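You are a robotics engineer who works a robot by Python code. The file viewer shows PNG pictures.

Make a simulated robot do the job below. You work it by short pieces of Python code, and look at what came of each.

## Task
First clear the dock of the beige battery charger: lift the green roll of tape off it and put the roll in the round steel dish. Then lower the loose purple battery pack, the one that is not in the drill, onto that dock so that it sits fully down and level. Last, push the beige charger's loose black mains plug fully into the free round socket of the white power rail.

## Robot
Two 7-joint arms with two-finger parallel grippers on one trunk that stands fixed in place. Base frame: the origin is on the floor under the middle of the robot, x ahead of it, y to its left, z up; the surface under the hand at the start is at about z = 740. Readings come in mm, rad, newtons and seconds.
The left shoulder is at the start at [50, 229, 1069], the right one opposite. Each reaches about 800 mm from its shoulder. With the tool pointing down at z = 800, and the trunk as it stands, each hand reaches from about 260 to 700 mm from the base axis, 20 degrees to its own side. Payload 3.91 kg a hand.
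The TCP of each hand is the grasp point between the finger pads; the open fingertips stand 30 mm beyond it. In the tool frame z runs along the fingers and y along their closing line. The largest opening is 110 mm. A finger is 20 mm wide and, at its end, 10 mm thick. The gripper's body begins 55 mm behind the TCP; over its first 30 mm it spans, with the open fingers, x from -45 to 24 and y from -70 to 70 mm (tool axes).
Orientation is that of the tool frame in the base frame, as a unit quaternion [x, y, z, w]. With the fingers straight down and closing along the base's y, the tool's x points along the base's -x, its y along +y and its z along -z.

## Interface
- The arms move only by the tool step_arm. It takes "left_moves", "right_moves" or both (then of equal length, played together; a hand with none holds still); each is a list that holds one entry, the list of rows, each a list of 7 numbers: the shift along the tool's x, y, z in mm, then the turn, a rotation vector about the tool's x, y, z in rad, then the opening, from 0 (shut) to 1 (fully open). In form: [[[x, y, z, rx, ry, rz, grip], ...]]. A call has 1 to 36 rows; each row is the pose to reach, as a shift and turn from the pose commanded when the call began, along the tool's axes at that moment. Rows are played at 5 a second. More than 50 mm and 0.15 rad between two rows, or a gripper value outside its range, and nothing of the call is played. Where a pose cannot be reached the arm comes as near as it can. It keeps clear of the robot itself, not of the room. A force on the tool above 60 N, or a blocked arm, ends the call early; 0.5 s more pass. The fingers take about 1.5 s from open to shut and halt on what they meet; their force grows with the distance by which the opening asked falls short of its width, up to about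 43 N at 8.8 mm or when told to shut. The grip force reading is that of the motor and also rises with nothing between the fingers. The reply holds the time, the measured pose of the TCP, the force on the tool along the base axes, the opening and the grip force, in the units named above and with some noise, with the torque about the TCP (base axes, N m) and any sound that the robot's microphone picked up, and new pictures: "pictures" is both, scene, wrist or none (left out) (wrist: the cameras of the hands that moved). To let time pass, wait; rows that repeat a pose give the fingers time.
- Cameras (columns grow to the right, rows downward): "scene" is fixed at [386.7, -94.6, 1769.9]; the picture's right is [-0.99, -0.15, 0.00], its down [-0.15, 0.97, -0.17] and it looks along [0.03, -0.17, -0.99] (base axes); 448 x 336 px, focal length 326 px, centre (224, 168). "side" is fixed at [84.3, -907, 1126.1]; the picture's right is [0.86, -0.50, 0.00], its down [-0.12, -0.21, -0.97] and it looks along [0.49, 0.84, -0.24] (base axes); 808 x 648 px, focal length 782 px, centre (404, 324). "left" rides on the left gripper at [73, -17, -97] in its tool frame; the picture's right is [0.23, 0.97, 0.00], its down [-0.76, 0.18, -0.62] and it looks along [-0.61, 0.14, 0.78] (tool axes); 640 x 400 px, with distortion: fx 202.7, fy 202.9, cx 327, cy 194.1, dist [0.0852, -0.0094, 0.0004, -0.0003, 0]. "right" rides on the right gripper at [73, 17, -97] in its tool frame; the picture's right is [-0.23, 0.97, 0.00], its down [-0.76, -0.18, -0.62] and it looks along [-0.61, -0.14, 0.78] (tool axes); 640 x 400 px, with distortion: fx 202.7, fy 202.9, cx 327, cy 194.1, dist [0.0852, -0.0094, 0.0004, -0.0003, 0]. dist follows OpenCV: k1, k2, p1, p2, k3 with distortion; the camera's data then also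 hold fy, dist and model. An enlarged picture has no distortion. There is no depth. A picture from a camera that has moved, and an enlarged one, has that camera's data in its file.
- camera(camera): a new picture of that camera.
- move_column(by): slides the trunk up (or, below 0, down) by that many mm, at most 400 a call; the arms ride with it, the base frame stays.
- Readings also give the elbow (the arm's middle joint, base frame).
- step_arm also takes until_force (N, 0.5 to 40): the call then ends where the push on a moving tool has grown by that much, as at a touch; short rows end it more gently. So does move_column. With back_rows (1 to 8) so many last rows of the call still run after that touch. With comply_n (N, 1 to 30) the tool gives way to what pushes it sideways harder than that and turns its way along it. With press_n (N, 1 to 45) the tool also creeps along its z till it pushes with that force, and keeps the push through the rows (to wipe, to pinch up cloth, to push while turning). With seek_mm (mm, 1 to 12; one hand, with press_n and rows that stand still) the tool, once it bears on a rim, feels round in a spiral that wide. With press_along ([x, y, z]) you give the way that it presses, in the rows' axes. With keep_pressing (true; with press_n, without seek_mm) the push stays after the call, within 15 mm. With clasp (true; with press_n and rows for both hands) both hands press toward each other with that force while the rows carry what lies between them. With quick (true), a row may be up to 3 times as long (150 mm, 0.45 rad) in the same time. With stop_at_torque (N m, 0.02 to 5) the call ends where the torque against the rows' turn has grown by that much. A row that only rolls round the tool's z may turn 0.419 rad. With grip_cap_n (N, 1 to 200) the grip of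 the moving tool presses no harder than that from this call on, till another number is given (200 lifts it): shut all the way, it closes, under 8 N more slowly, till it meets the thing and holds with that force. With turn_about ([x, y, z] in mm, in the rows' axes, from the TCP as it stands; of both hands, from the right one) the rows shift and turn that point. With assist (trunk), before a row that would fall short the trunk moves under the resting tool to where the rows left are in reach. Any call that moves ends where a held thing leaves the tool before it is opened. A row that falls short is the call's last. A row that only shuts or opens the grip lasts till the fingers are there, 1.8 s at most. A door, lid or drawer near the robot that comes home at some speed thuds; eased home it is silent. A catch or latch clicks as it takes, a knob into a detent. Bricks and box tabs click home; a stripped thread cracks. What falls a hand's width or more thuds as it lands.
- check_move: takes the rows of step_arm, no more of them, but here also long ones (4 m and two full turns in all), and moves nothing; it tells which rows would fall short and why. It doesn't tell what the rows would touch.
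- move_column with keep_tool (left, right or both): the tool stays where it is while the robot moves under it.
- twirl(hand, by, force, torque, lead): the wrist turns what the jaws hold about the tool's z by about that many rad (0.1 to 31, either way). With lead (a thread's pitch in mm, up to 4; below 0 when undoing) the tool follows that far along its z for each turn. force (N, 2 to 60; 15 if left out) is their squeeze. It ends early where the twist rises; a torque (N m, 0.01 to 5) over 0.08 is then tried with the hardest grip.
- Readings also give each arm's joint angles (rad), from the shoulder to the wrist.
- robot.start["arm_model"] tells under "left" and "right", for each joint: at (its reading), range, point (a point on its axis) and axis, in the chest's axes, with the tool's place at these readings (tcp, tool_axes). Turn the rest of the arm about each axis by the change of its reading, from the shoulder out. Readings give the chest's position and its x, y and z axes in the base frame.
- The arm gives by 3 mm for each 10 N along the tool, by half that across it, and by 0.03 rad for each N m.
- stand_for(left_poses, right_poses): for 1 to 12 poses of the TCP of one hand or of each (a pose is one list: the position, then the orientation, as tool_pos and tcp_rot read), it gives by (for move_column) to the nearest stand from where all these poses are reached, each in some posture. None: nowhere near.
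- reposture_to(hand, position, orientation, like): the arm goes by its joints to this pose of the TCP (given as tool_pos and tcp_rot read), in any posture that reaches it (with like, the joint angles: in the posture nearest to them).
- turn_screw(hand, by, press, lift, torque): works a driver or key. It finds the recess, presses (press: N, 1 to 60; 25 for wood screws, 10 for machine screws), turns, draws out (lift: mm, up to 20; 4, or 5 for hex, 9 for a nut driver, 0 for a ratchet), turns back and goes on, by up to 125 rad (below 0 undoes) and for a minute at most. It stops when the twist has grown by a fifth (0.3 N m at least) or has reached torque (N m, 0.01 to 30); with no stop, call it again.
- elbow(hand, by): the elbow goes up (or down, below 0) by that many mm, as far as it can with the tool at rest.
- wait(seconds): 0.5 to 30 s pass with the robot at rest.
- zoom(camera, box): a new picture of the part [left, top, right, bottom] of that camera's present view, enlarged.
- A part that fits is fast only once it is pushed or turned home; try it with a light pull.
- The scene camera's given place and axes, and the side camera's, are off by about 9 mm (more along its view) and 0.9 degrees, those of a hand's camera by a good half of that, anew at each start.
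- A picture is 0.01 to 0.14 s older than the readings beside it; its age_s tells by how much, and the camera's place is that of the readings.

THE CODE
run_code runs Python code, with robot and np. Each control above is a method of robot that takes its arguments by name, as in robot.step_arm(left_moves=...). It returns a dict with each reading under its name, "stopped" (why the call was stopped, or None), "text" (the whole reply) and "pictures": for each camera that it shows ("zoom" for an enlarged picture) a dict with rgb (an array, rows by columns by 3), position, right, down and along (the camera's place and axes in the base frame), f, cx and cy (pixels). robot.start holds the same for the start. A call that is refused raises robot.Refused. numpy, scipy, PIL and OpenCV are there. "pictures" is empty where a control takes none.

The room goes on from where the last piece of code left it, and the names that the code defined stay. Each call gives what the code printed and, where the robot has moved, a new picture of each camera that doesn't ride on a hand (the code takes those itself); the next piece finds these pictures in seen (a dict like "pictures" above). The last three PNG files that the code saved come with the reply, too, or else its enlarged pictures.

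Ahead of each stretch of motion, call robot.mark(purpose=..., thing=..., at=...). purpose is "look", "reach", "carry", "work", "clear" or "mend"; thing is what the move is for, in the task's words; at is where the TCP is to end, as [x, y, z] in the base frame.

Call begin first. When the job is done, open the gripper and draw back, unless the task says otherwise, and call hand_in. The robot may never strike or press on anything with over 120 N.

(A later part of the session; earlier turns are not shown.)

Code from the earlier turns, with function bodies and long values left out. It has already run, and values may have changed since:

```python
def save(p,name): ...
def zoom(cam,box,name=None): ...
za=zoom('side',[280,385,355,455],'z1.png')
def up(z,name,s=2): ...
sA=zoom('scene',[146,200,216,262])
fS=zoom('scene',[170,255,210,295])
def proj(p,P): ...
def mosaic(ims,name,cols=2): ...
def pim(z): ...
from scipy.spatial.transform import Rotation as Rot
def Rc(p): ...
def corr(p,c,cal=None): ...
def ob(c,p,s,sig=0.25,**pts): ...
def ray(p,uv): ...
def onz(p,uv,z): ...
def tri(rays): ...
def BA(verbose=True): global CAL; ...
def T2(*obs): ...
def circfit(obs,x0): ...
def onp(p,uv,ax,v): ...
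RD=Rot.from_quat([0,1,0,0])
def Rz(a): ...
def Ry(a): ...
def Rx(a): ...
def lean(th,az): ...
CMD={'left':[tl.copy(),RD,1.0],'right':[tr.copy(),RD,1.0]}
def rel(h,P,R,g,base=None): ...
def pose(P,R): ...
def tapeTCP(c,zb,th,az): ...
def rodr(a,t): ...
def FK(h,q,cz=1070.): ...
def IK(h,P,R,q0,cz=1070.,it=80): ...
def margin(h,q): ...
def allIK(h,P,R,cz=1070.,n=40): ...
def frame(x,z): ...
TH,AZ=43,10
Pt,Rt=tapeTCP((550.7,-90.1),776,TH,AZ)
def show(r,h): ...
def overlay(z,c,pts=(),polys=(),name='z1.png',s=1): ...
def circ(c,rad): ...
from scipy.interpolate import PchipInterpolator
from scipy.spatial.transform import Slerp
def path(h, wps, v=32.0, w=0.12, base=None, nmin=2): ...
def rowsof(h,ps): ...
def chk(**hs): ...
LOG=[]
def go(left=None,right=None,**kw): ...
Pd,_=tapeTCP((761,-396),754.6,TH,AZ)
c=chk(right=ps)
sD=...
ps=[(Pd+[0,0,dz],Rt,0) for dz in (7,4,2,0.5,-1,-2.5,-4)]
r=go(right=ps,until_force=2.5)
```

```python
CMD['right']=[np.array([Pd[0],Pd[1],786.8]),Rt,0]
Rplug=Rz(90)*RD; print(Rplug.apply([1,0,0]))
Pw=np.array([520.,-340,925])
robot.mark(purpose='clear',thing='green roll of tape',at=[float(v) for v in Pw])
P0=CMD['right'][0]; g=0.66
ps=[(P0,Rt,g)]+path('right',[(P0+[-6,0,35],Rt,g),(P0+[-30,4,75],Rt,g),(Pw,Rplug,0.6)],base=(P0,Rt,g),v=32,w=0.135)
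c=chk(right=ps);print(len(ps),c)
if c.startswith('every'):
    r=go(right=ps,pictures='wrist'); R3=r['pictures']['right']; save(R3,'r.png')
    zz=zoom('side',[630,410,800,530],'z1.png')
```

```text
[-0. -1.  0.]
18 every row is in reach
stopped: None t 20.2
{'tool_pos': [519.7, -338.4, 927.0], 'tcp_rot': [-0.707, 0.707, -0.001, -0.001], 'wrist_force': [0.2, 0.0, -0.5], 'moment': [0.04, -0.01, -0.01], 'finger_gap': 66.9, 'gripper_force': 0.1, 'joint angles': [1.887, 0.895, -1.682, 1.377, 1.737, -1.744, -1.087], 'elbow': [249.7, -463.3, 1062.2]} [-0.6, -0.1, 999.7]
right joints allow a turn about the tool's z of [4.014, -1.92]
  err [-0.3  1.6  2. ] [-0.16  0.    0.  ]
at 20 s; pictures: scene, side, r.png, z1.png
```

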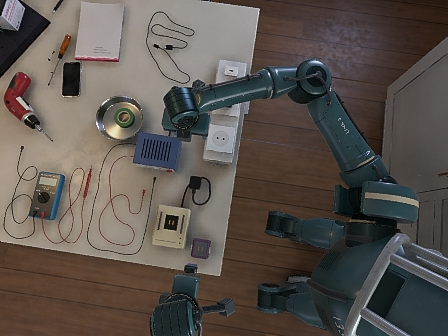

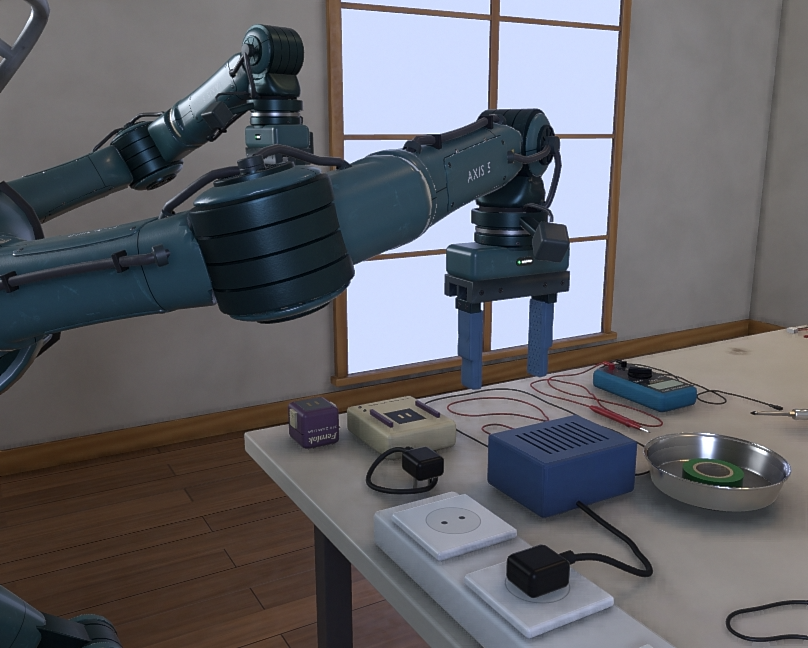

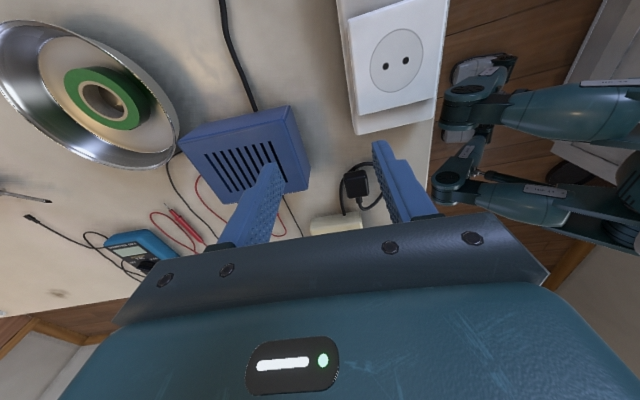

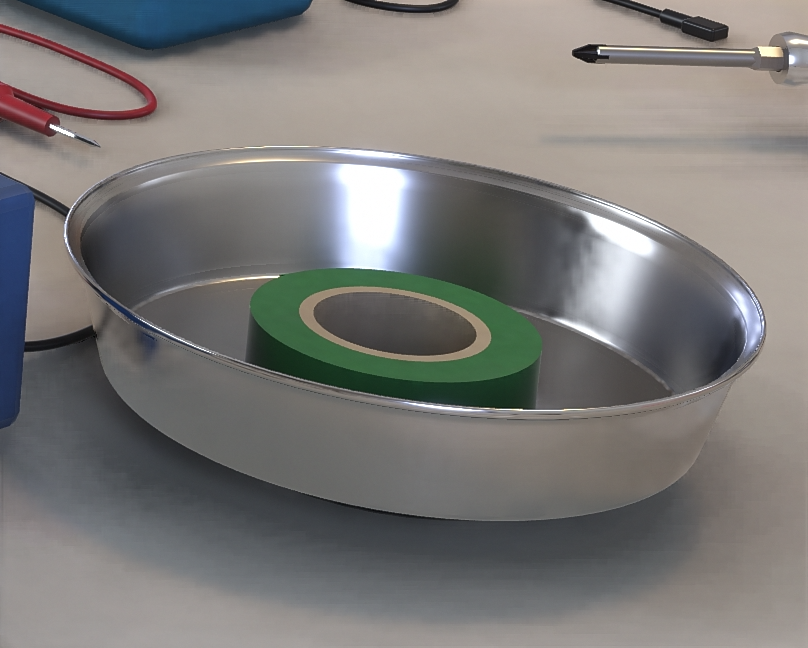

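```python
cs=corr(sD,'scene')
dk=np.array([onz(cs,np.array(uv)/2,776.3) for uv in [(287,155),(427,177),(400,334),(259,312)]]); print(dk.round(1),dk.mean(0))
print('table edge',[onz(corr(fS,'scene'),np.array(uv)/2,740).round(1) for uv in[(0,207),(280,252),(540,292),(895,348)]])
al=2
Rpick=Rx(-al)*frame([0,0,-1],[0,-1,0]); Rplace=Ry(180)*Rpick
Bc=np.array([450.8,-30.2,770.]); Dc=np.array([550.6,-92.3,776+21.])
OFF=22
Ppick=Bc-OFF*Rpick.apply([0,0,1]); Pplace=Dc-OFF*Rplace.apply([0,0,1]); print(Ppick,Pplace)
sl=Slerp([0,1],Rot.concatenate([RD,Rpick])); g=69/110
CMD['left'][0]=np.array([446.5,55.2,1034.2])
ps1=path('left',[([449,85,850],sl(0.85),g),(Ppick+[0,72,12],Rpick,g),(Ppick+[0,50,0],Rpick,g)],v=32,w=0.135)
print(len(ps1),chk(left=ps1))
for sg in (1,-1):
    seq=[ps1[8],ps1[-1],(Ppick,Rpick,0),(Ppick+[0,0,30],Rpick,0),(Ppick+[25,-10,80],Ry(sg*90)*Rpick,0),(Pplace+[0,0,40],Rplace,0),(Pplace,Rplace,0)]
    print(sg,(Ry(sg*90)*Rpick).apply([1,0,0]).round(1),chk(left=seq))
```

```text
[[ 570.6 -114.   776.3]
 [ 531.  -113.8  776.3]
 [ 530.9  -70.5  776.3]
 [ 570.5  -70.6  776.3]] [550.75424492 -92.22962898 776.3       ]
table edge [array([556.8,  43.9, 740. ]), array([505.3,  44. , 740. ]), array([457.7,  43.9, 740. ]), array([392.9,  43.9, 740. ])]
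[450.8         -8.21340181 769.23221107] [550.6        -70.31340181 797.76778893]
19 left hand would fall short: row 12, 13, 14, 15, 16, 17, 18, 19 (row 12: joint 7 at its end (1 is at the shoulder); short by 15.0 mm and 0.105 rad; another posture of the arm reaches the last pose; with assist the robot looks for a place from which the rows are in reach)
1 [-1. -0. -0.] left hand would fall short: row 2, 3, 4, 5 (row 2: joint 7 at its end (1 is at the shoulder); short by 137.0 mm and 0.75 rad; another posture of the arm reaches the last pose; with assist the robot looks for a place from which the rows are in reach)
-1 [ 1. -0. -0.] left hand would fall short: row 2, 3, 4, 5 (row 2: joint 7 at its end (1 is at the shoulder); short by 137.0 mm and 0.75 rad; another posture of the arm reaches the last pose; with assist the robot looks for a place from which the rows are in reach)
at 20 s; pictures: scene, side
```

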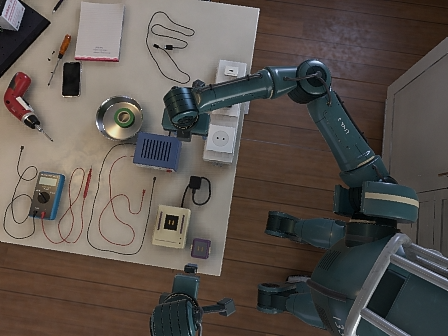

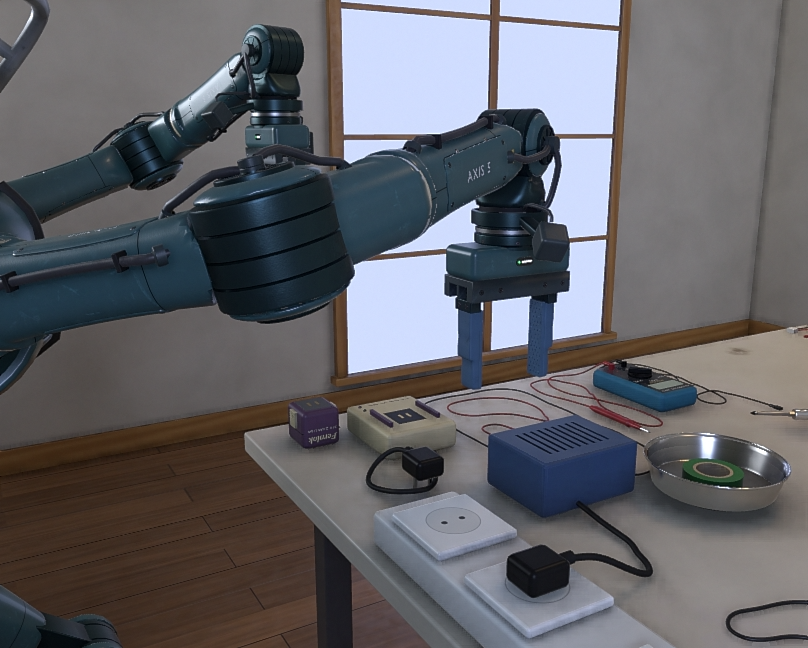

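```python
ql=np.array(r['left_joint angles'])
Ppre=Ppick+[0,70,10]
q2,e,pts=IK('left',Ppre,Rpick,[0.96,0.7,-1.4,1.5,-0.11,0.75,1.15],1000);print(q2.round(2),e,pts[3])
wps=[]
for s in np.linspace(0,1,7)[1:-1]:
    p,M,_,_=FK('left',ql+(q2-ql)*s,1000); print(p.round(0),M[:,2].round(2),M[:,0].round(2))
    pl=CMD['left'][0]+(Ppre-CMD['left'][0])*s+[0,18*np.sin(np.pi*s),0]
    wps.append((pl,Rot.from_matrix(M),1+(g-1)*s))
ps1=path('left',wps+[(Ppre,Rpick,g),(Ppick+[0,48,0],Rpick,g)],v=32,w=0.142)
print(len(ps1),chk(left=ps1), [round(np.linalg.norm(x[3:6]),2) for x in rowsof('left',ps1)[0]])
for sg in (1,-1):
    seq=ps1[3::4]+[ps1[-1],(Ppick,Rpick,0),(Ppick+[0,0,30],Rpick,0),(Ppick+[25,-10,80],Ry(sg*90)*Rpick,0),(Pplace+[0,0,40],Rplace,0),(Pplace,Rplace,0)]
    print(sg,(Ry(sg*90)*Rpick).apply([1,0,0]).round(1),chk(left=seq))
```

```text
[ 0.94  0.81 -1.4   1.56 -0.11  0.84  1.14] 4.1055659075829874e-05 [236.27370625 439.61497938 867.82879853]
[437.  41. 977.] [-0.25 -0.24 -0.94] [-0.82 -0.46  0.34]
[425.  29. 934.] [-0.45 -0.47 -0.76] [-0.26 -0.74  0.62]
[419.  22. 903.] [-0.53 -0.69 -0.5 ] [ 0.45 -0.73  0.52]
[424.  24. 873.] [-0.46 -0.85 -0.24] [ 0.88 -0.47 -0.02]
[437.  36. 834.] [-0.27 -0.96 -0.04] [ 0.7  -0.17 -0.69]
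35 left hand would fall short: row 25, 26, 27 (row 25: joint 5, 7 at its end (1 is at the shoulder); short by 2.0 mm and 0.279 rad; another posture of the arm reaches the last pose; with assist the robot looks for a place from which the rows are in reach) [np.float64(0.05), np.float64(0.14), np.float64(0.28), np.float64(0.42), np.float64(0.56), np.float64(0.7), np.float64(0.84), np.float64(0.98), np.float64(1.12), np.float64(1.26), np.float64(1.4), np.float64(1.53), np.float64(1.67), np.float64(1.8), np.float64(1.94), np.float64(2.07), np.float64(2.2), np.float64(2.33), np.float64(2.46), np.float64(2.59), np.float64(2.73), np.float64(2.85), np.float64(2.98), np.float64(3.1), np.float64(3.06), np.float64(2.94), np.float64(2.81), np.float64(2.7), np.float64(2.58), np.float64(2.47), np.float64(2.36), np.float64(2.25), np.float64(2.14), np.float64(2.11), np.float64(2.11)]
1 [-1. -0. -0.] every row is in reach
-1 [ 1. -0. -0.] left hand would fall short: row 12 (row 12: joint 3, 5 at its end (1 is at the shoulder); short by 33.0 mm and 2.897 rad; another posture of the arm reaches the last pose; with assist the robot looks for a place from which the rows are in reach)
at 20 s; pictures: scene, side
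```

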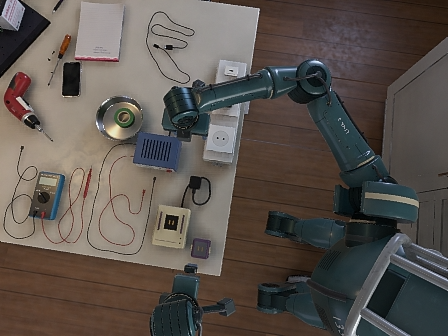

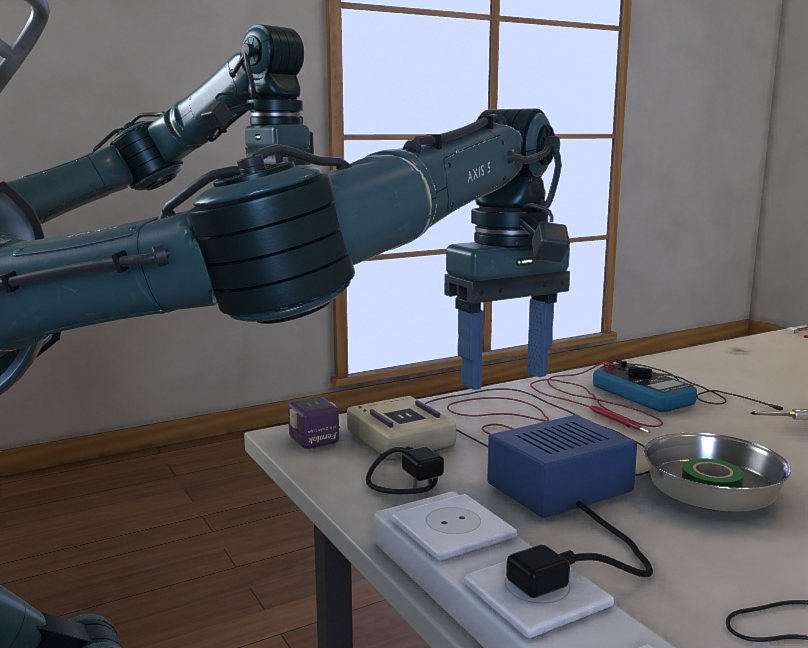

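```python
def rowsof(h,ps):
    out=[];prev=np.zeros(3)
    for p in ps:
        x=rel(h,*p); v=np.array(x[3:6]); n=np.linalg.norm(v)
        if n>1e-6:
            v2=v*(n-2*np.pi)/n
            if np.linalg.norm(v2-prev)<np.linalg.norm(v-prev): v=v2
        x[3:6]=[float(a) for a in v]; prev=v; out.append(x)
    return [out]
c=chk(left=ps1);print(c)
robot.mark(purpose='reach',thing='loose purple battery pack',at=[float(v) for v in Ppick])
if c.startswith('every'):
    try:
        r=go(left=ps1,pictures='wrist'); L1=r['pictures']['left']; save(L1,'l.png')
        sE=zoom('scene',[160,225,240,290]); up(sE,'z1.png')
        dE=zoom('side',[220,360,380,480],'z2.png')
    except robot.Refused as ex: print('refused',ex)
```

```text
every row is in reach
stopped: None t 27.9
{'tool_pos': [451.7, 39.5, 769.2], 'tcp_rot': [0.49, 0.491, -0.509, 0.509], 'wrist_force': [-0.9, -0.5, -0.3], 'moment': [0.0, 0.03, -0.04], 'finger_gap': 70.6, 'gripper_force': 0.1, 'joint angles': [1.281, 0.724, -1.934, 1.539, 0.408, 0.85, 0.752], 'elbow': [283.9, 419.4, 924.1]} [-0.6, -0.1, 999.7]
left joints allow a turn about the tool's z of [4.712, -2.618]
  err [ 0.9 -0.3 -0. ] [-0.12  0.06  0.06]
at 28 s; pictures: scene, side, l.png, z1.png, z2.png
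```

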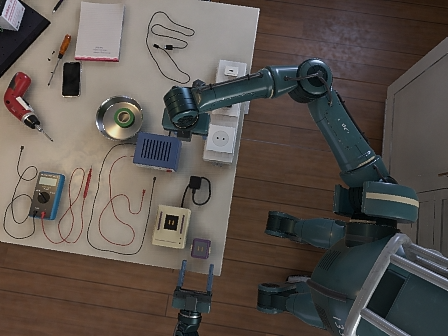

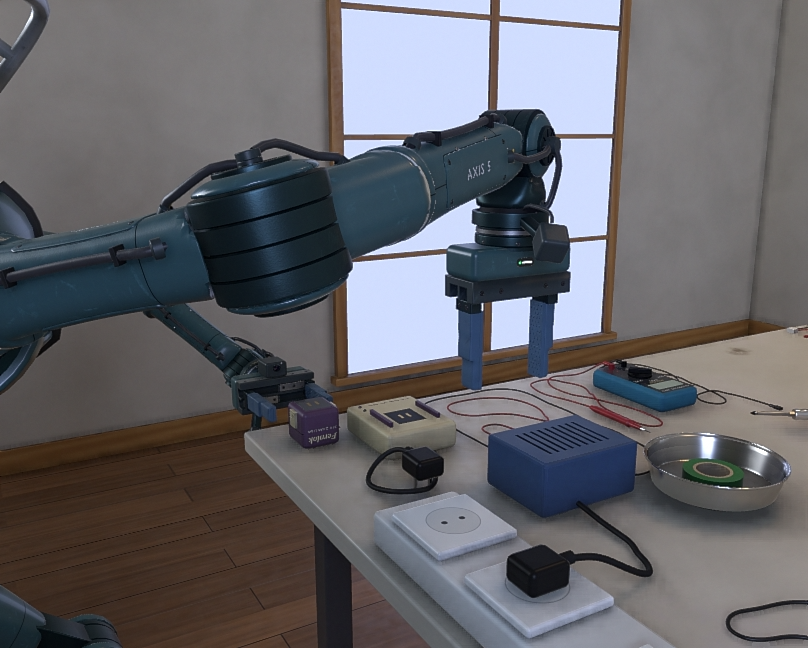

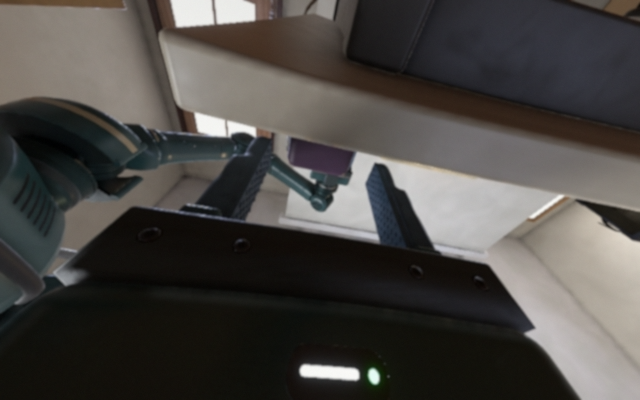

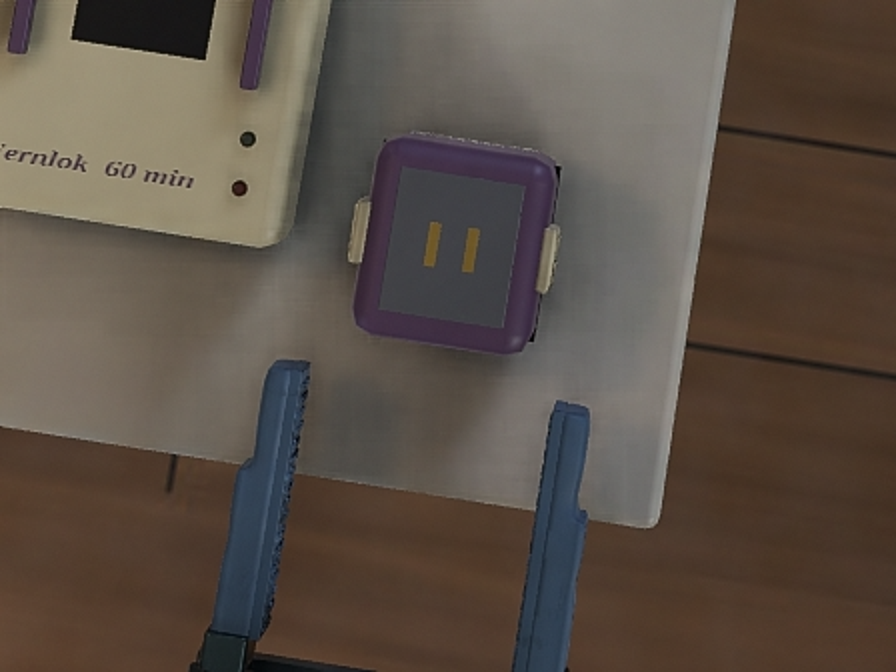

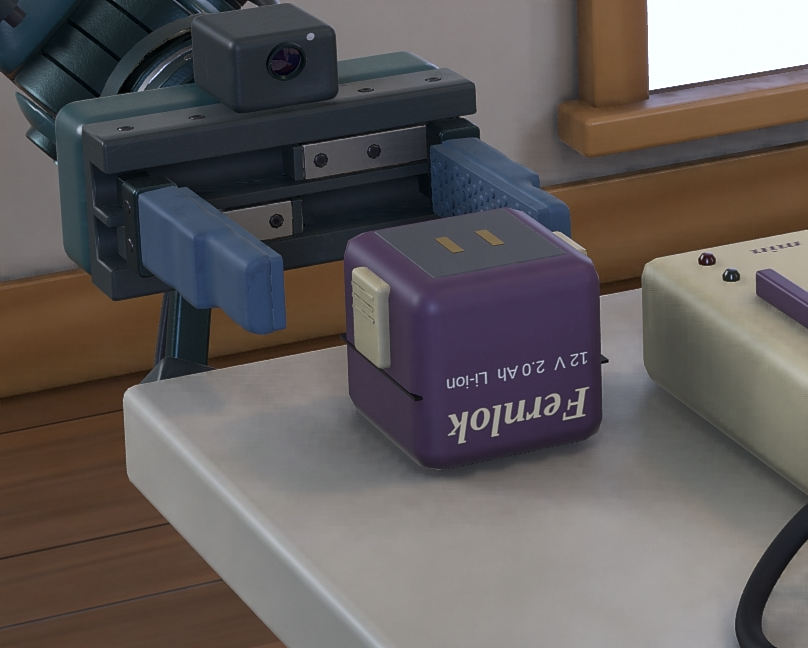

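```python
cs=corr(sE,'scene')
a=onz(cs,np.array([305,373])/2,780); b=onz(cs,np.array([556,411])/2,780)
print(a.round(1),b.round(1),((a+b)/2).round(1))
print('-x finger tip top inner',T2(('scene',sE,2,(556,411)),('side',dE,1,(282,255))), 'bottom',onp(corr(dE,'side'),(285,329),1,10))
print('+x finger',T2(('scene',sE,2,(305,373)),('side',dE,1,(540,207))))
print(L1['position']-Rpick.apply([73,-17,-97]))
```

```text
[487.4  11.  780. ] [415.4  10.7 780. ] [451.4  10.8 780. ]
-x finger tip top inner (array([415.5,  10.5, 781.1]), [0.2, 0.2]) bottom [415.5  10.  761. ]
+x finger (array([487.8,  10.6, 781.8]), [0.6, 0.6])
[450.4         40.60675304 769.64078155]
at 28 s; pictures: none, as the robot has not moved
```

```python
Pg=Ppick+[-0.9,-0.8,0]
ps=path('left',[(Ppick+[-1.1,22,0],Rpick,g),(Pg,Rpick,g)],v=7)
r=go(left=ps,until_force=5)
if not r['stopped']:
    r=go(left=[(Pg,Rpick,0)],grip_cap_n=35)
sF=zoom('scene',[160,225,240,290]); up(sF,'z1.png')
dF=zoom('side',[220,360,380,480],'z2.png')
```

```text
stopped: None t 30.5
{'tool_pos': [450.5, -9.5, 769.6], 'tcp_rot': [0.49, 0.491, -0.509, 0.51], 'wrist_force': [-0.4, 0.0, -0.8], 'moment': [0.04, -0.02, 0.03], 'finger_gap': 70.6, 'gripper_force': 0.1, 'joint angles': [1.265, 0.613, -1.911, 1.529, 0.461, 0.756, 0.712], 'elbow': [298.1, 390.9, 913.2]} [-0.6, -0.1, 999.6]
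left joints allow a turn about the tool's z of [4.712, -2.618]
  err [ 0.6 -0.5  0.4] [-0.18  0.    0.11]
stopped: None t 31.5
{'tool_pos': [450.4, -9.5, 769.7], 'tcp_rot': [-0.49, -0.49, 0.51, -0.51], 'wrist_force': [0.3, 0.4, 0.1], 'mean force': [-0.12, 0.28, 0.15], 'moment': [0.0, 0.01, 0.05], 'finger_gap': 56.8, 'gripper_force': 32.7, 'joint angles': [1.265, 0.613, -1.911, 1.531, 0.461, 0.756, 0.712], 'elbow': [298.1, 390.9, 913.2]} [-0.6, -0.1, 999.6]
left joints allow a turn about the tool's z of [4.712, -2.618]
  err [ 0.5 -0.5  0.5] [-0.29 -0.   -0.  ]
at 32 s; pictures: scene, side, z1.png, z2.png
```

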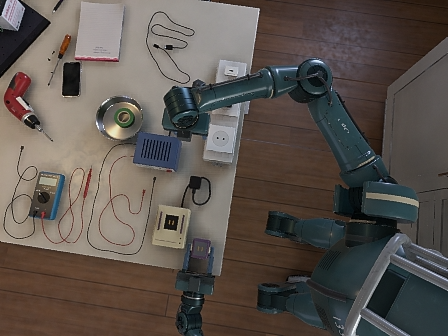

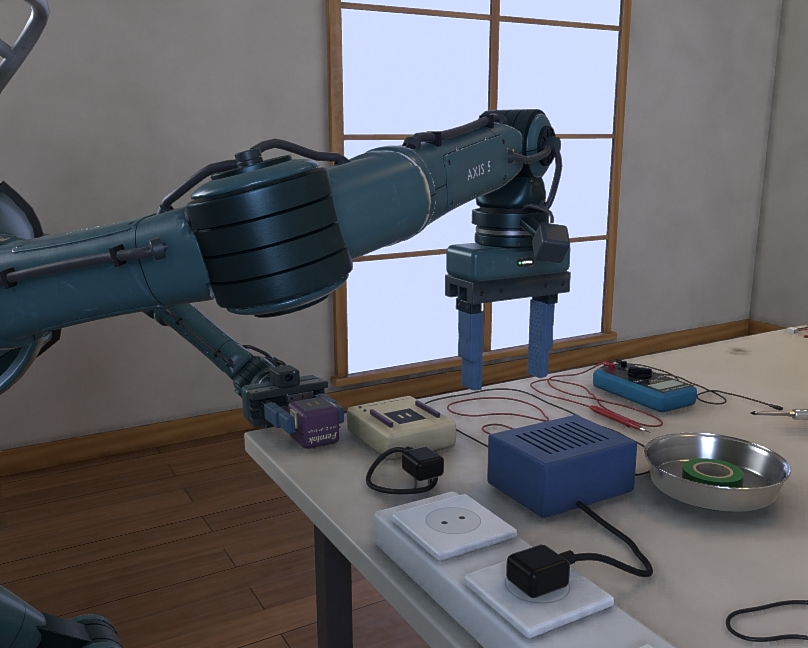

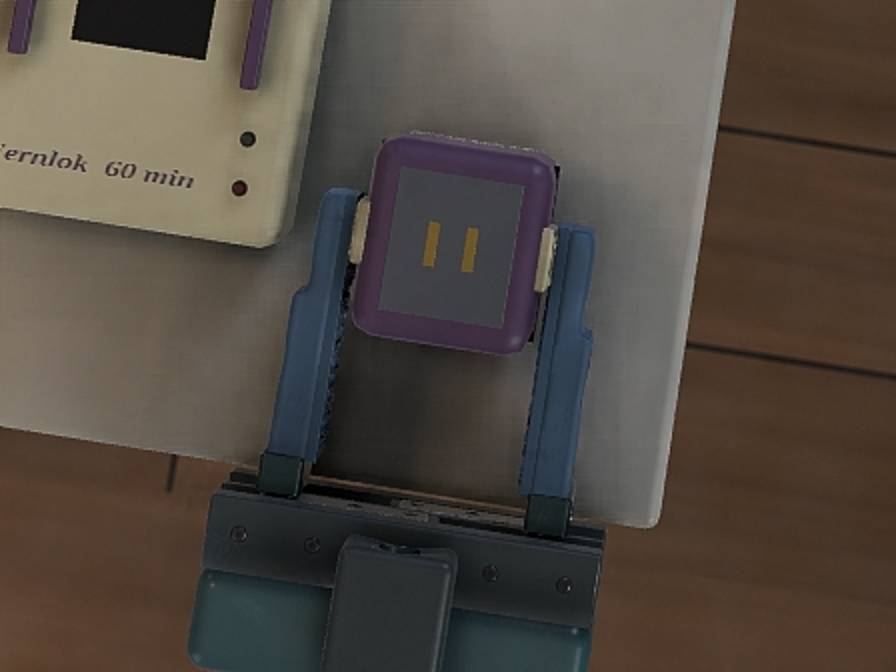

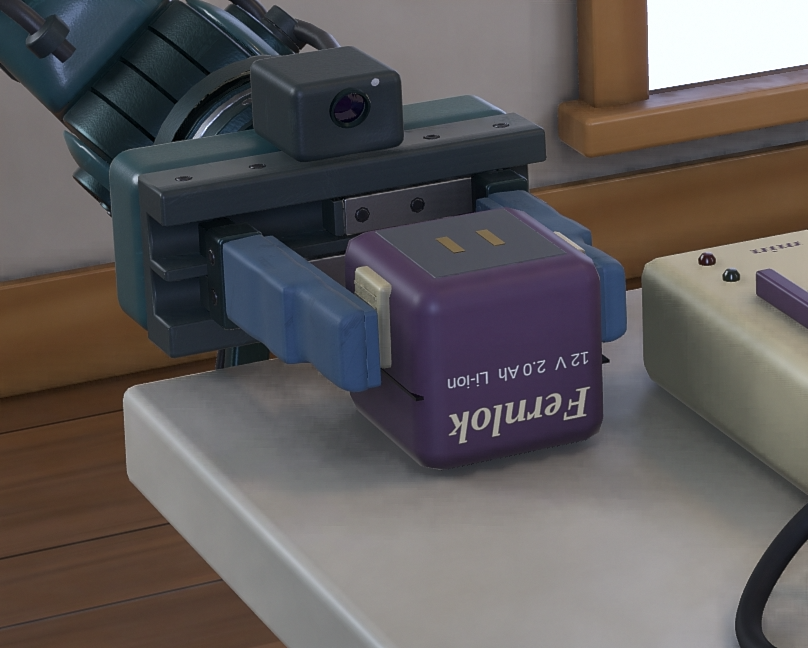

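```python
Pq=np.array([549.6,-71.0,796.0])
robot.mark(purpose='carry',thing='loose purple battery pack',at=[float(v) for v in Pq])
wps=[(Pg+[0,1,30],Rpick,0),(Pg+[6,1,62],Ry(25)*Rpick,0),(Pg+[35,-10,88],Ry(90)*Rpick,0),(Pq+[-14,14,56],Ry(155)*Rpick,0),(Pq+[0,1,36],Rplace,0),(Pq+[0,0,16],Rplace,0)]
ps=path('left',wps,v=20,w=0.14)
c=chk(left=ps);print(len(ps),c)
if c.startswith('every'):
    r=go(left=ps,pictures='wrist'); L2=r['pictures']['left']; save(L2,'l.png')
    sG=zoom('scene',[138,196,208,258]); up(sG,'z1.png')
    dG=zoom('side',[325,350,470,465],'z2.png')
```

```text
27 left hand would fall short: row 20, 21, 22, 23, 24, 25, 26, 27 (row 20: joint 3, 7 at its end (1 is at the shoulder); short by 3.0 mm and 0.052 rad; another posture of the arm reaches the last pose; with assist the robot looks for a place from which the rows are in reach)
at 32 s; pictures: scene, side
```

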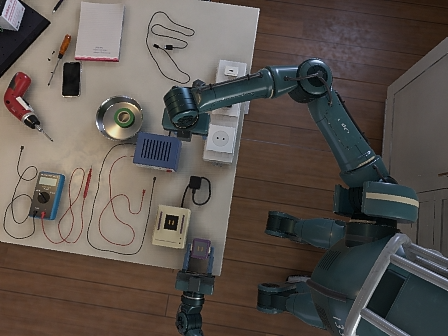

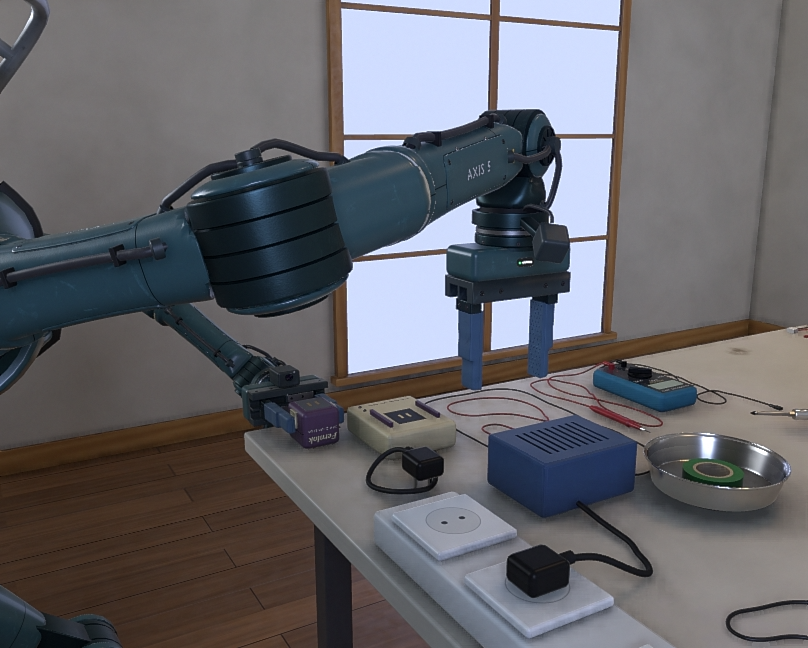

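```python
wps=[(Pg+[0,1,30],Rpick,0),(Pg+[6,1,62],Ry(-25)*Rpick,0),(Pg+[35,-10,88],Ry(-90)*Rpick,0),(Pq+[-14,14,56],Ry(-155)*Rpick,0),(Pq+[0,1,36],Rplace,0),(Pq+[0,0,16],Rplace,0)]
ps=path('left',wps,v=20,w=0.14)
c=chk(left=ps);print(len(ps),c)
if c.startswith('every'):
    r=go(left=ps,pictures='wrist'); L2=r['pictures']['left']; save(L2,'l.png')
    sG=zoom('scene',[138,196,208,258]); up(sG,'z1.png')
    dG=zoom('side',[325,350,470,465],'z2.png')
```

```text
27 every row is in reach
stopped: None t 37.4
{'tool_pos': [549.1, -71.9, 811.1], 'tcp_rot': [0.51, -0.508, 0.491, 0.491], 'wrist_force': [-0.2, -0.1, -2.2], 'moment': [0.03, -0.01, 0.01], 'finger_gap': 56.8, 'gripper_force': 32.4, 'joint angles': [1.056, 0.305, -1.246, 1.094, -0.466, 0.84, -1.663], 'elbow': [315.2, 307.1, 855.6]} [0.2, -0.3, 999.3]
left joints allow a turn about the tool's z of [1.571, -5.411]
  err [-0.5 -0.9 -0.9] [0.06 0.11 0.12]
at 37 s; pictures: scene, side, l.png, z1.png, z2.png
```

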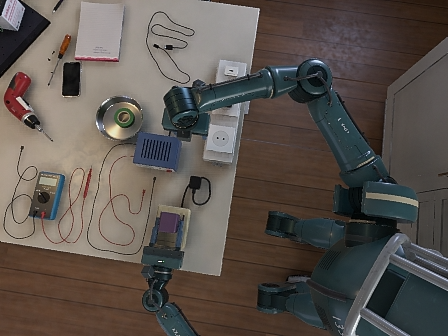

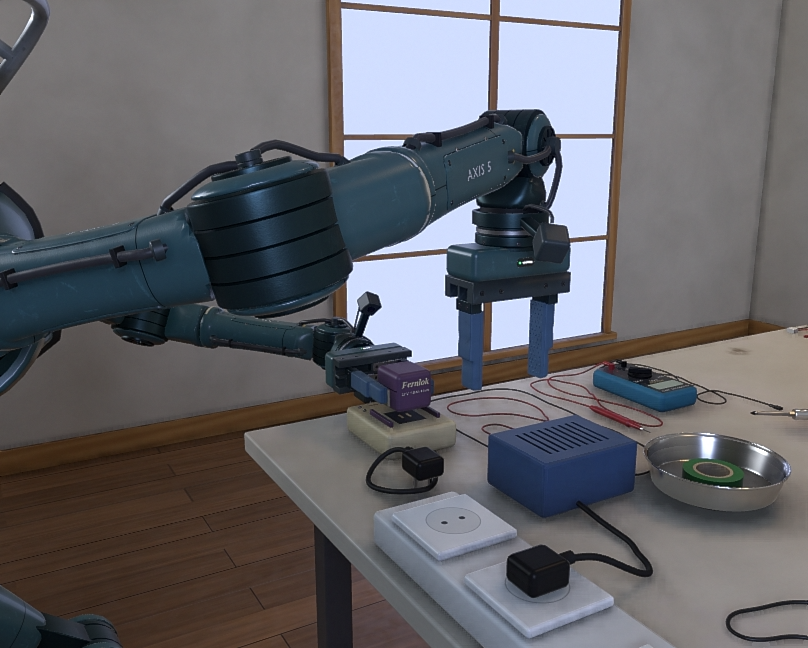

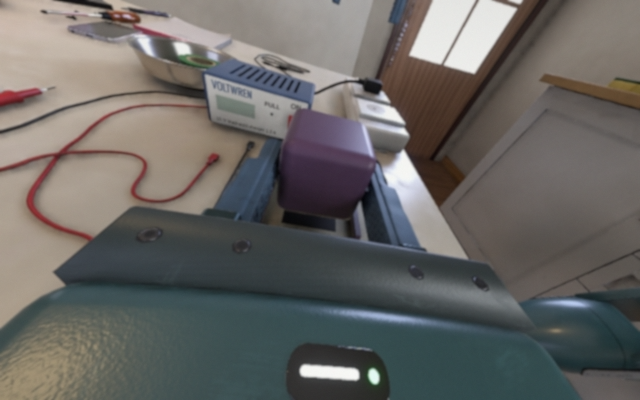

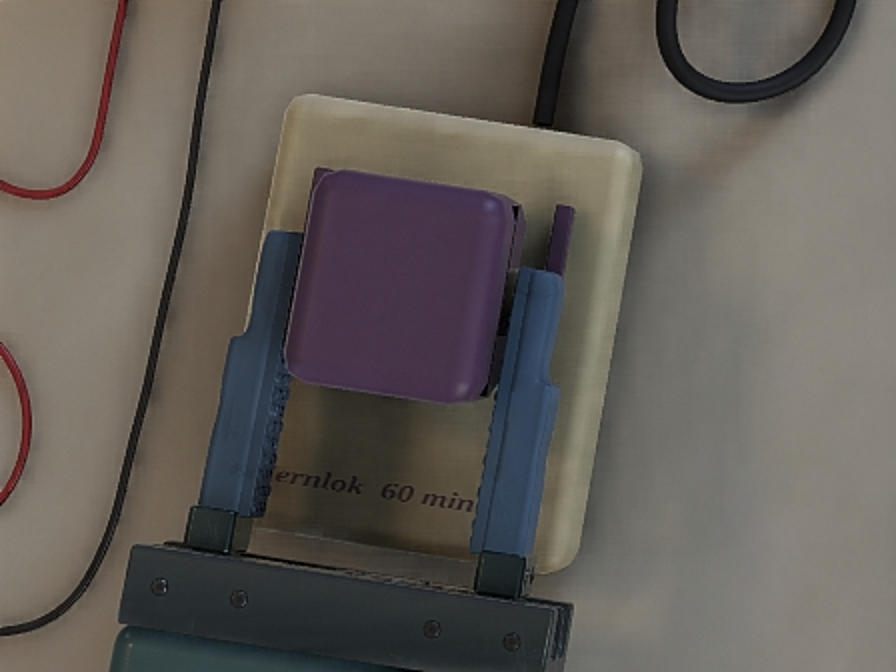

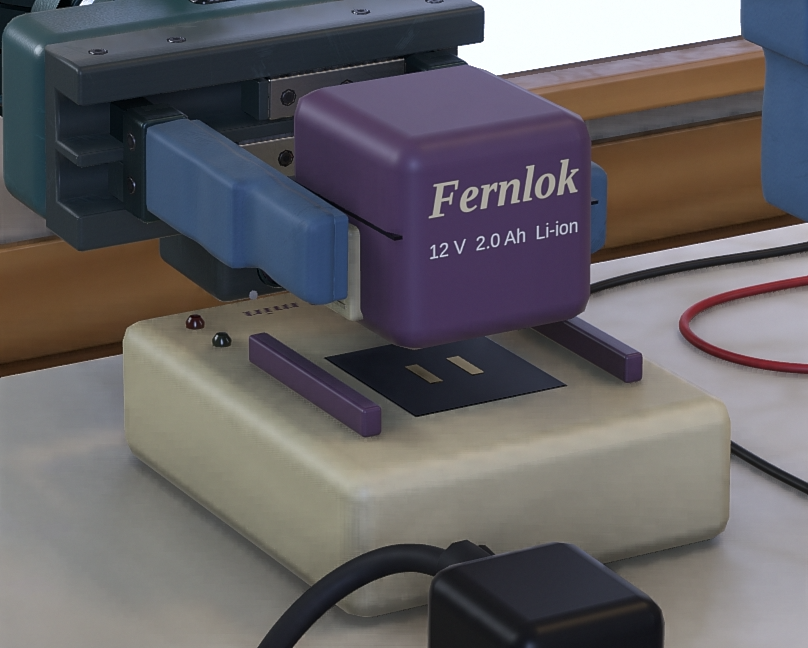

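```python
print('orig ridge -x-y',T2(('scene',sA,2,(773,446)),('side',za,1,(263,462))),'-x+y',T2(('scene',sA,2,(745,630)),('side',za,1,(124,345))),'+x-y',T2(('scene',sA,2,(586,416)),('side',za,1,(618,392))))
print('now ridge -x-y',T2(('scene',sG,2,(519,205)),('side',dG,1,(394,239))))
cs=corr(sG,'scene')
for n,uv,z in [('-x+y ridge',(489,397),819),('+x',(297,270),838),('-y',(420,179),837),('+y',(380,394),837),('rail front',(300,563),837)]: print(n,onz(cs,np.array(uv)/2,z).round(1))
print('+x-y ridge',onp(corr(dG,'side'),(600,202),1,-117.5))
def box(c,s):
    c=np.array(c,float);h=np.array(s)/2;L=[]
    for z in(-1,1): L.append([c+h*[x,y,z] for x,y in((-1,-1),(1,-1),(1,1),(-1,1),(-1,-1))])
    for x,y in((-1,-1),(1,-1),(1,1),(-1,1)): L.append([c+h*[x,y,-1],c+h*[x,y,1]])
    return L
overlay(dG,'side',[],box((550.7,-92.2,817.5),(51,56,50)),'z1.png'); overlay(sG,'scene',[],box((550.7,-92.2,817.5),(51,56,50)),'z2.png',2)
```

```text
orig ridge -x-y (array([424.9, -55.4, 762.5]), [0.0, 0.0]) -x+y (array([424.7,  -5.3, 762.6]), [0.1, 0.1]) +x-y (array([477.5, -55.6, 762.5]), [0.2, 0.2])
now ridge -x-y (array([ 523.9, -117.3,  820.1]), [0.2, 0.2])
-x+y ridge [523.4 -66.8 819. ]
+x [575.8 -91.9 838. ]
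-y [ 548.5 -119.8  837. ]
+y [548.9 -63.9 837. ]
rail front [561.6 -19.  837. ]
+x-y ridge [ 576.5 -117.5  820.1]
at 37 s; pictures: z1.png, z2.png
```

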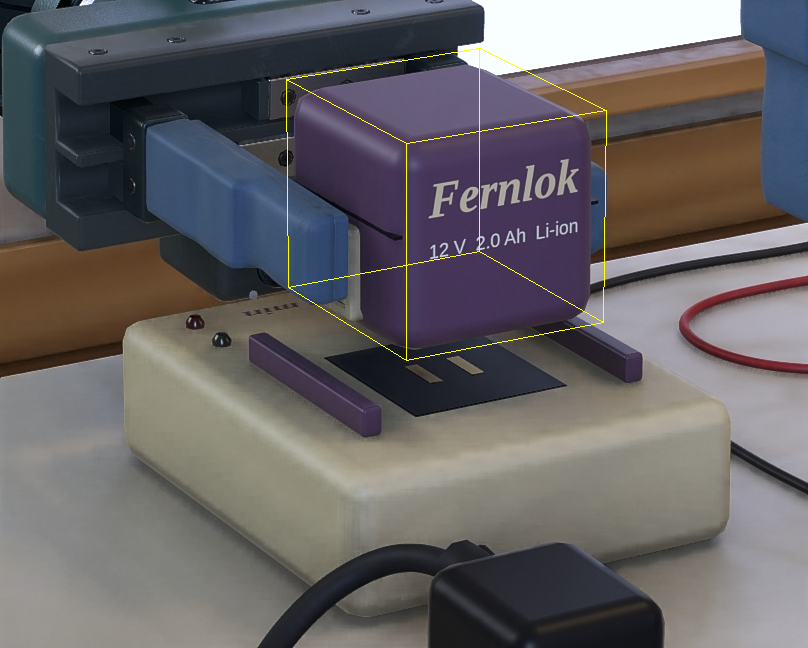

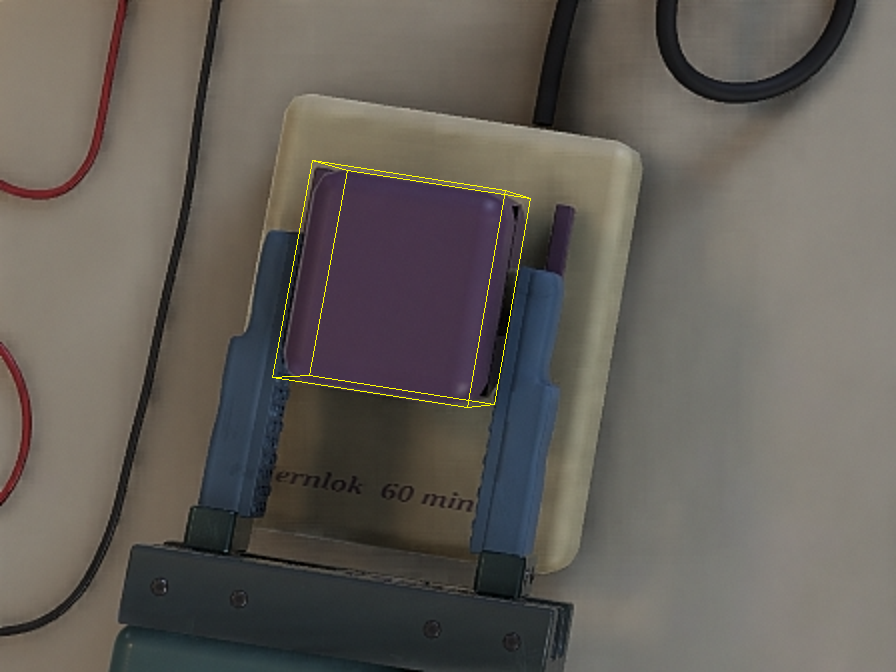

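```python
Pq=Pq+[0.5,0.2,0]
ps=[(Pq+[0,0,dz],Rplace,0) for dz in (13,9.5,6.5,4,2,0.5,-1,-2.2,-3.4,-4.5)]
r=go(left=ps,until_force=4,pictures='wrist'); save(r['pictures']['left'],'l.png')
sH=zoom('scene',[138,196,208,258]); up(sH,'z1.png')
dH=zoom('side',[325,350,470,465],'z2.png')
```

```text
stopped: None t 39.5
{'tool_pos': [549.8, -70.5, 796.3], 'tcp_rot': [0.509, -0.508, 0.491, 0.492], 'wrist_force': [-0.7, 1.9, 6.0], 'moment': [-0.33, 0.2, -0.1], 'finger_gap': 56.9, 'gripper_force': 32.9, 'joint angles': [1.031, 0.284, -1.237, 1.044, -0.466, 0.867, -1.7], 'elbow': [311.9, 296.5, 849.4]} [-1.4, 0.5, 999.0]
left joints allow a turn about the tool's z of [1.396, -5.411]
heard snap
  err [-0.3  0.3  4.8] [-0.05  0.11  0.  ]
at 40 s; pictures: scene, side, l.png, z1.png, z2.png
```

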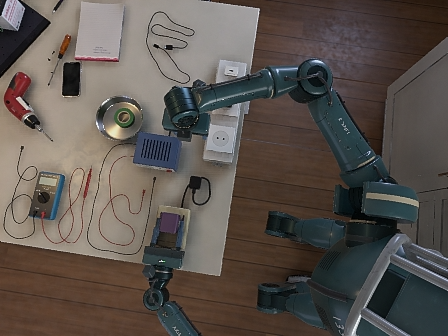

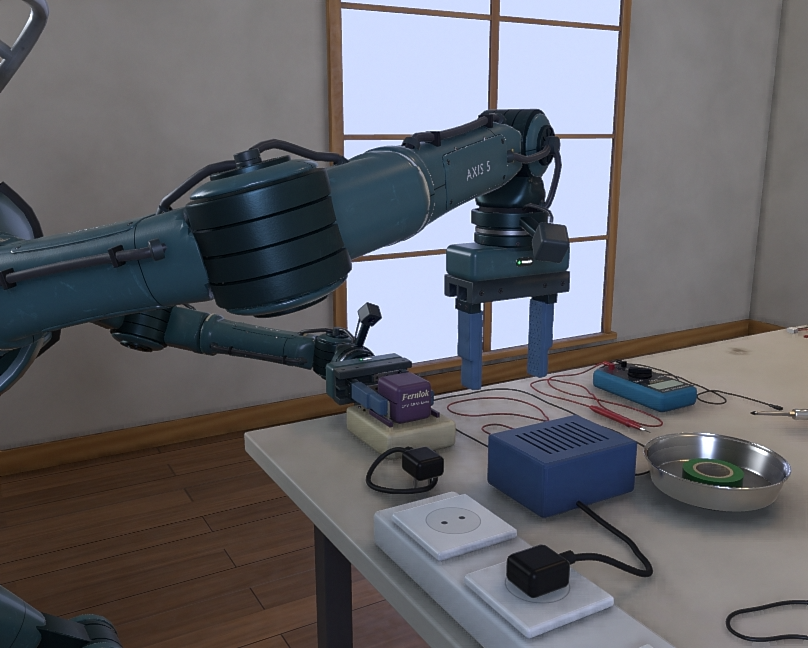

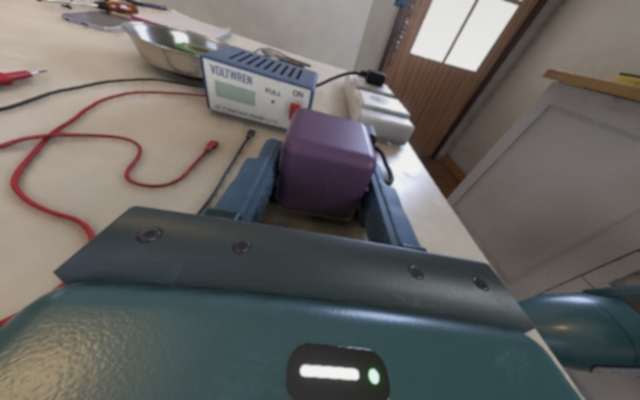

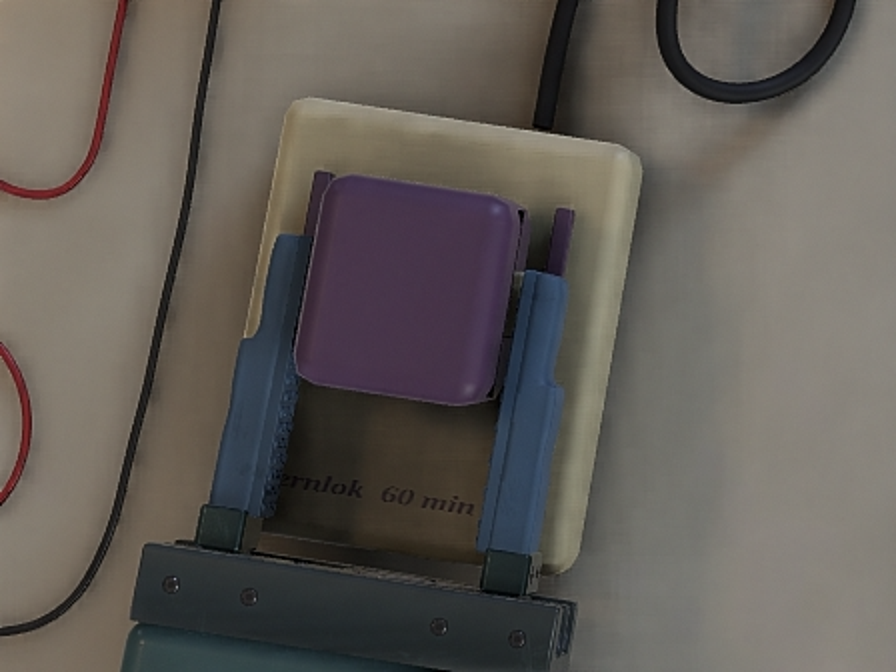

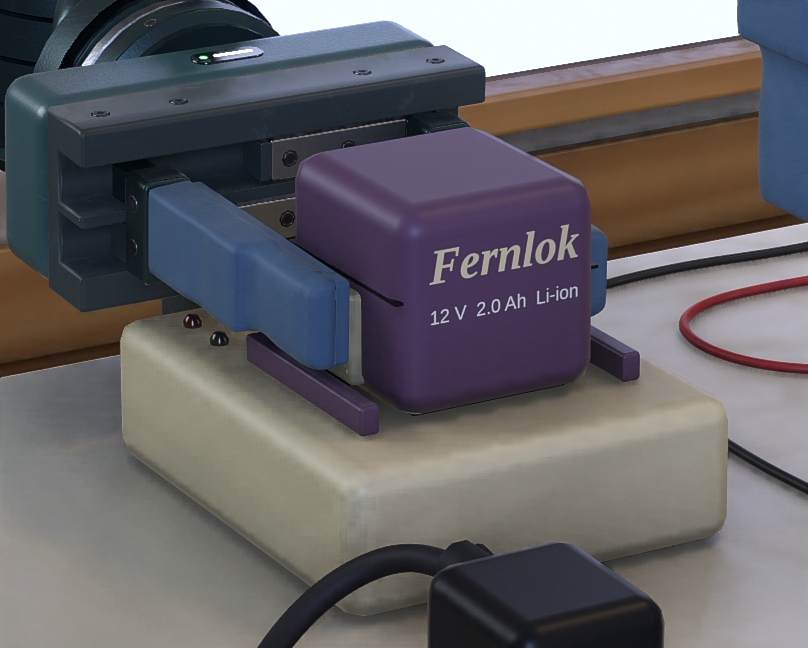

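```python
robot.mark(purpose='work',thing='loose purple battery pack',at=[float(v) for v in Pq])
ps=[(Pq+[0,0.3,dz],Rplace,0) for dz in (-2,0,1.5,1.5,1.5,1.5)]
r=go(left=ps)
dH2=zoom('side',[325,350,470,465],'z2.png')
print(T2(('scene',sH,2,(526,210)),('side',dH,1,(396,304))))
```

```text
stopped: None t 41.3
{'tool_pos': [548.9, -70.6, 797.5], 'tcp_rot': [0.51, -0.508, 0.49, 0.492], 'wrist_force': [-0.3, 0.2, -4.1], 'mean force': [-0.22, 0.23, -2.35], 'moment': [-0.07, -0.01, 0.01], 'finger_gap': 56.8, 'gripper_force': 33.2, 'joint angles': [1.031, 0.29, -1.236, 1.056, -0.469, 0.86, -1.693], 'elbow': [313.9, 300.5, 846.8]} [0.5, -0.9, 997.9]
left joints allow a turn about the tool's z of [1.396, -5.411]
heard snap
  err [-1.2 -0.1  0. ] [0.06 0.23 0.  ]
(array([ 524.3, -116.7,  804.8]), [0.1, 0.1])
at 42 s; pictures: scene, side, z2.png
```

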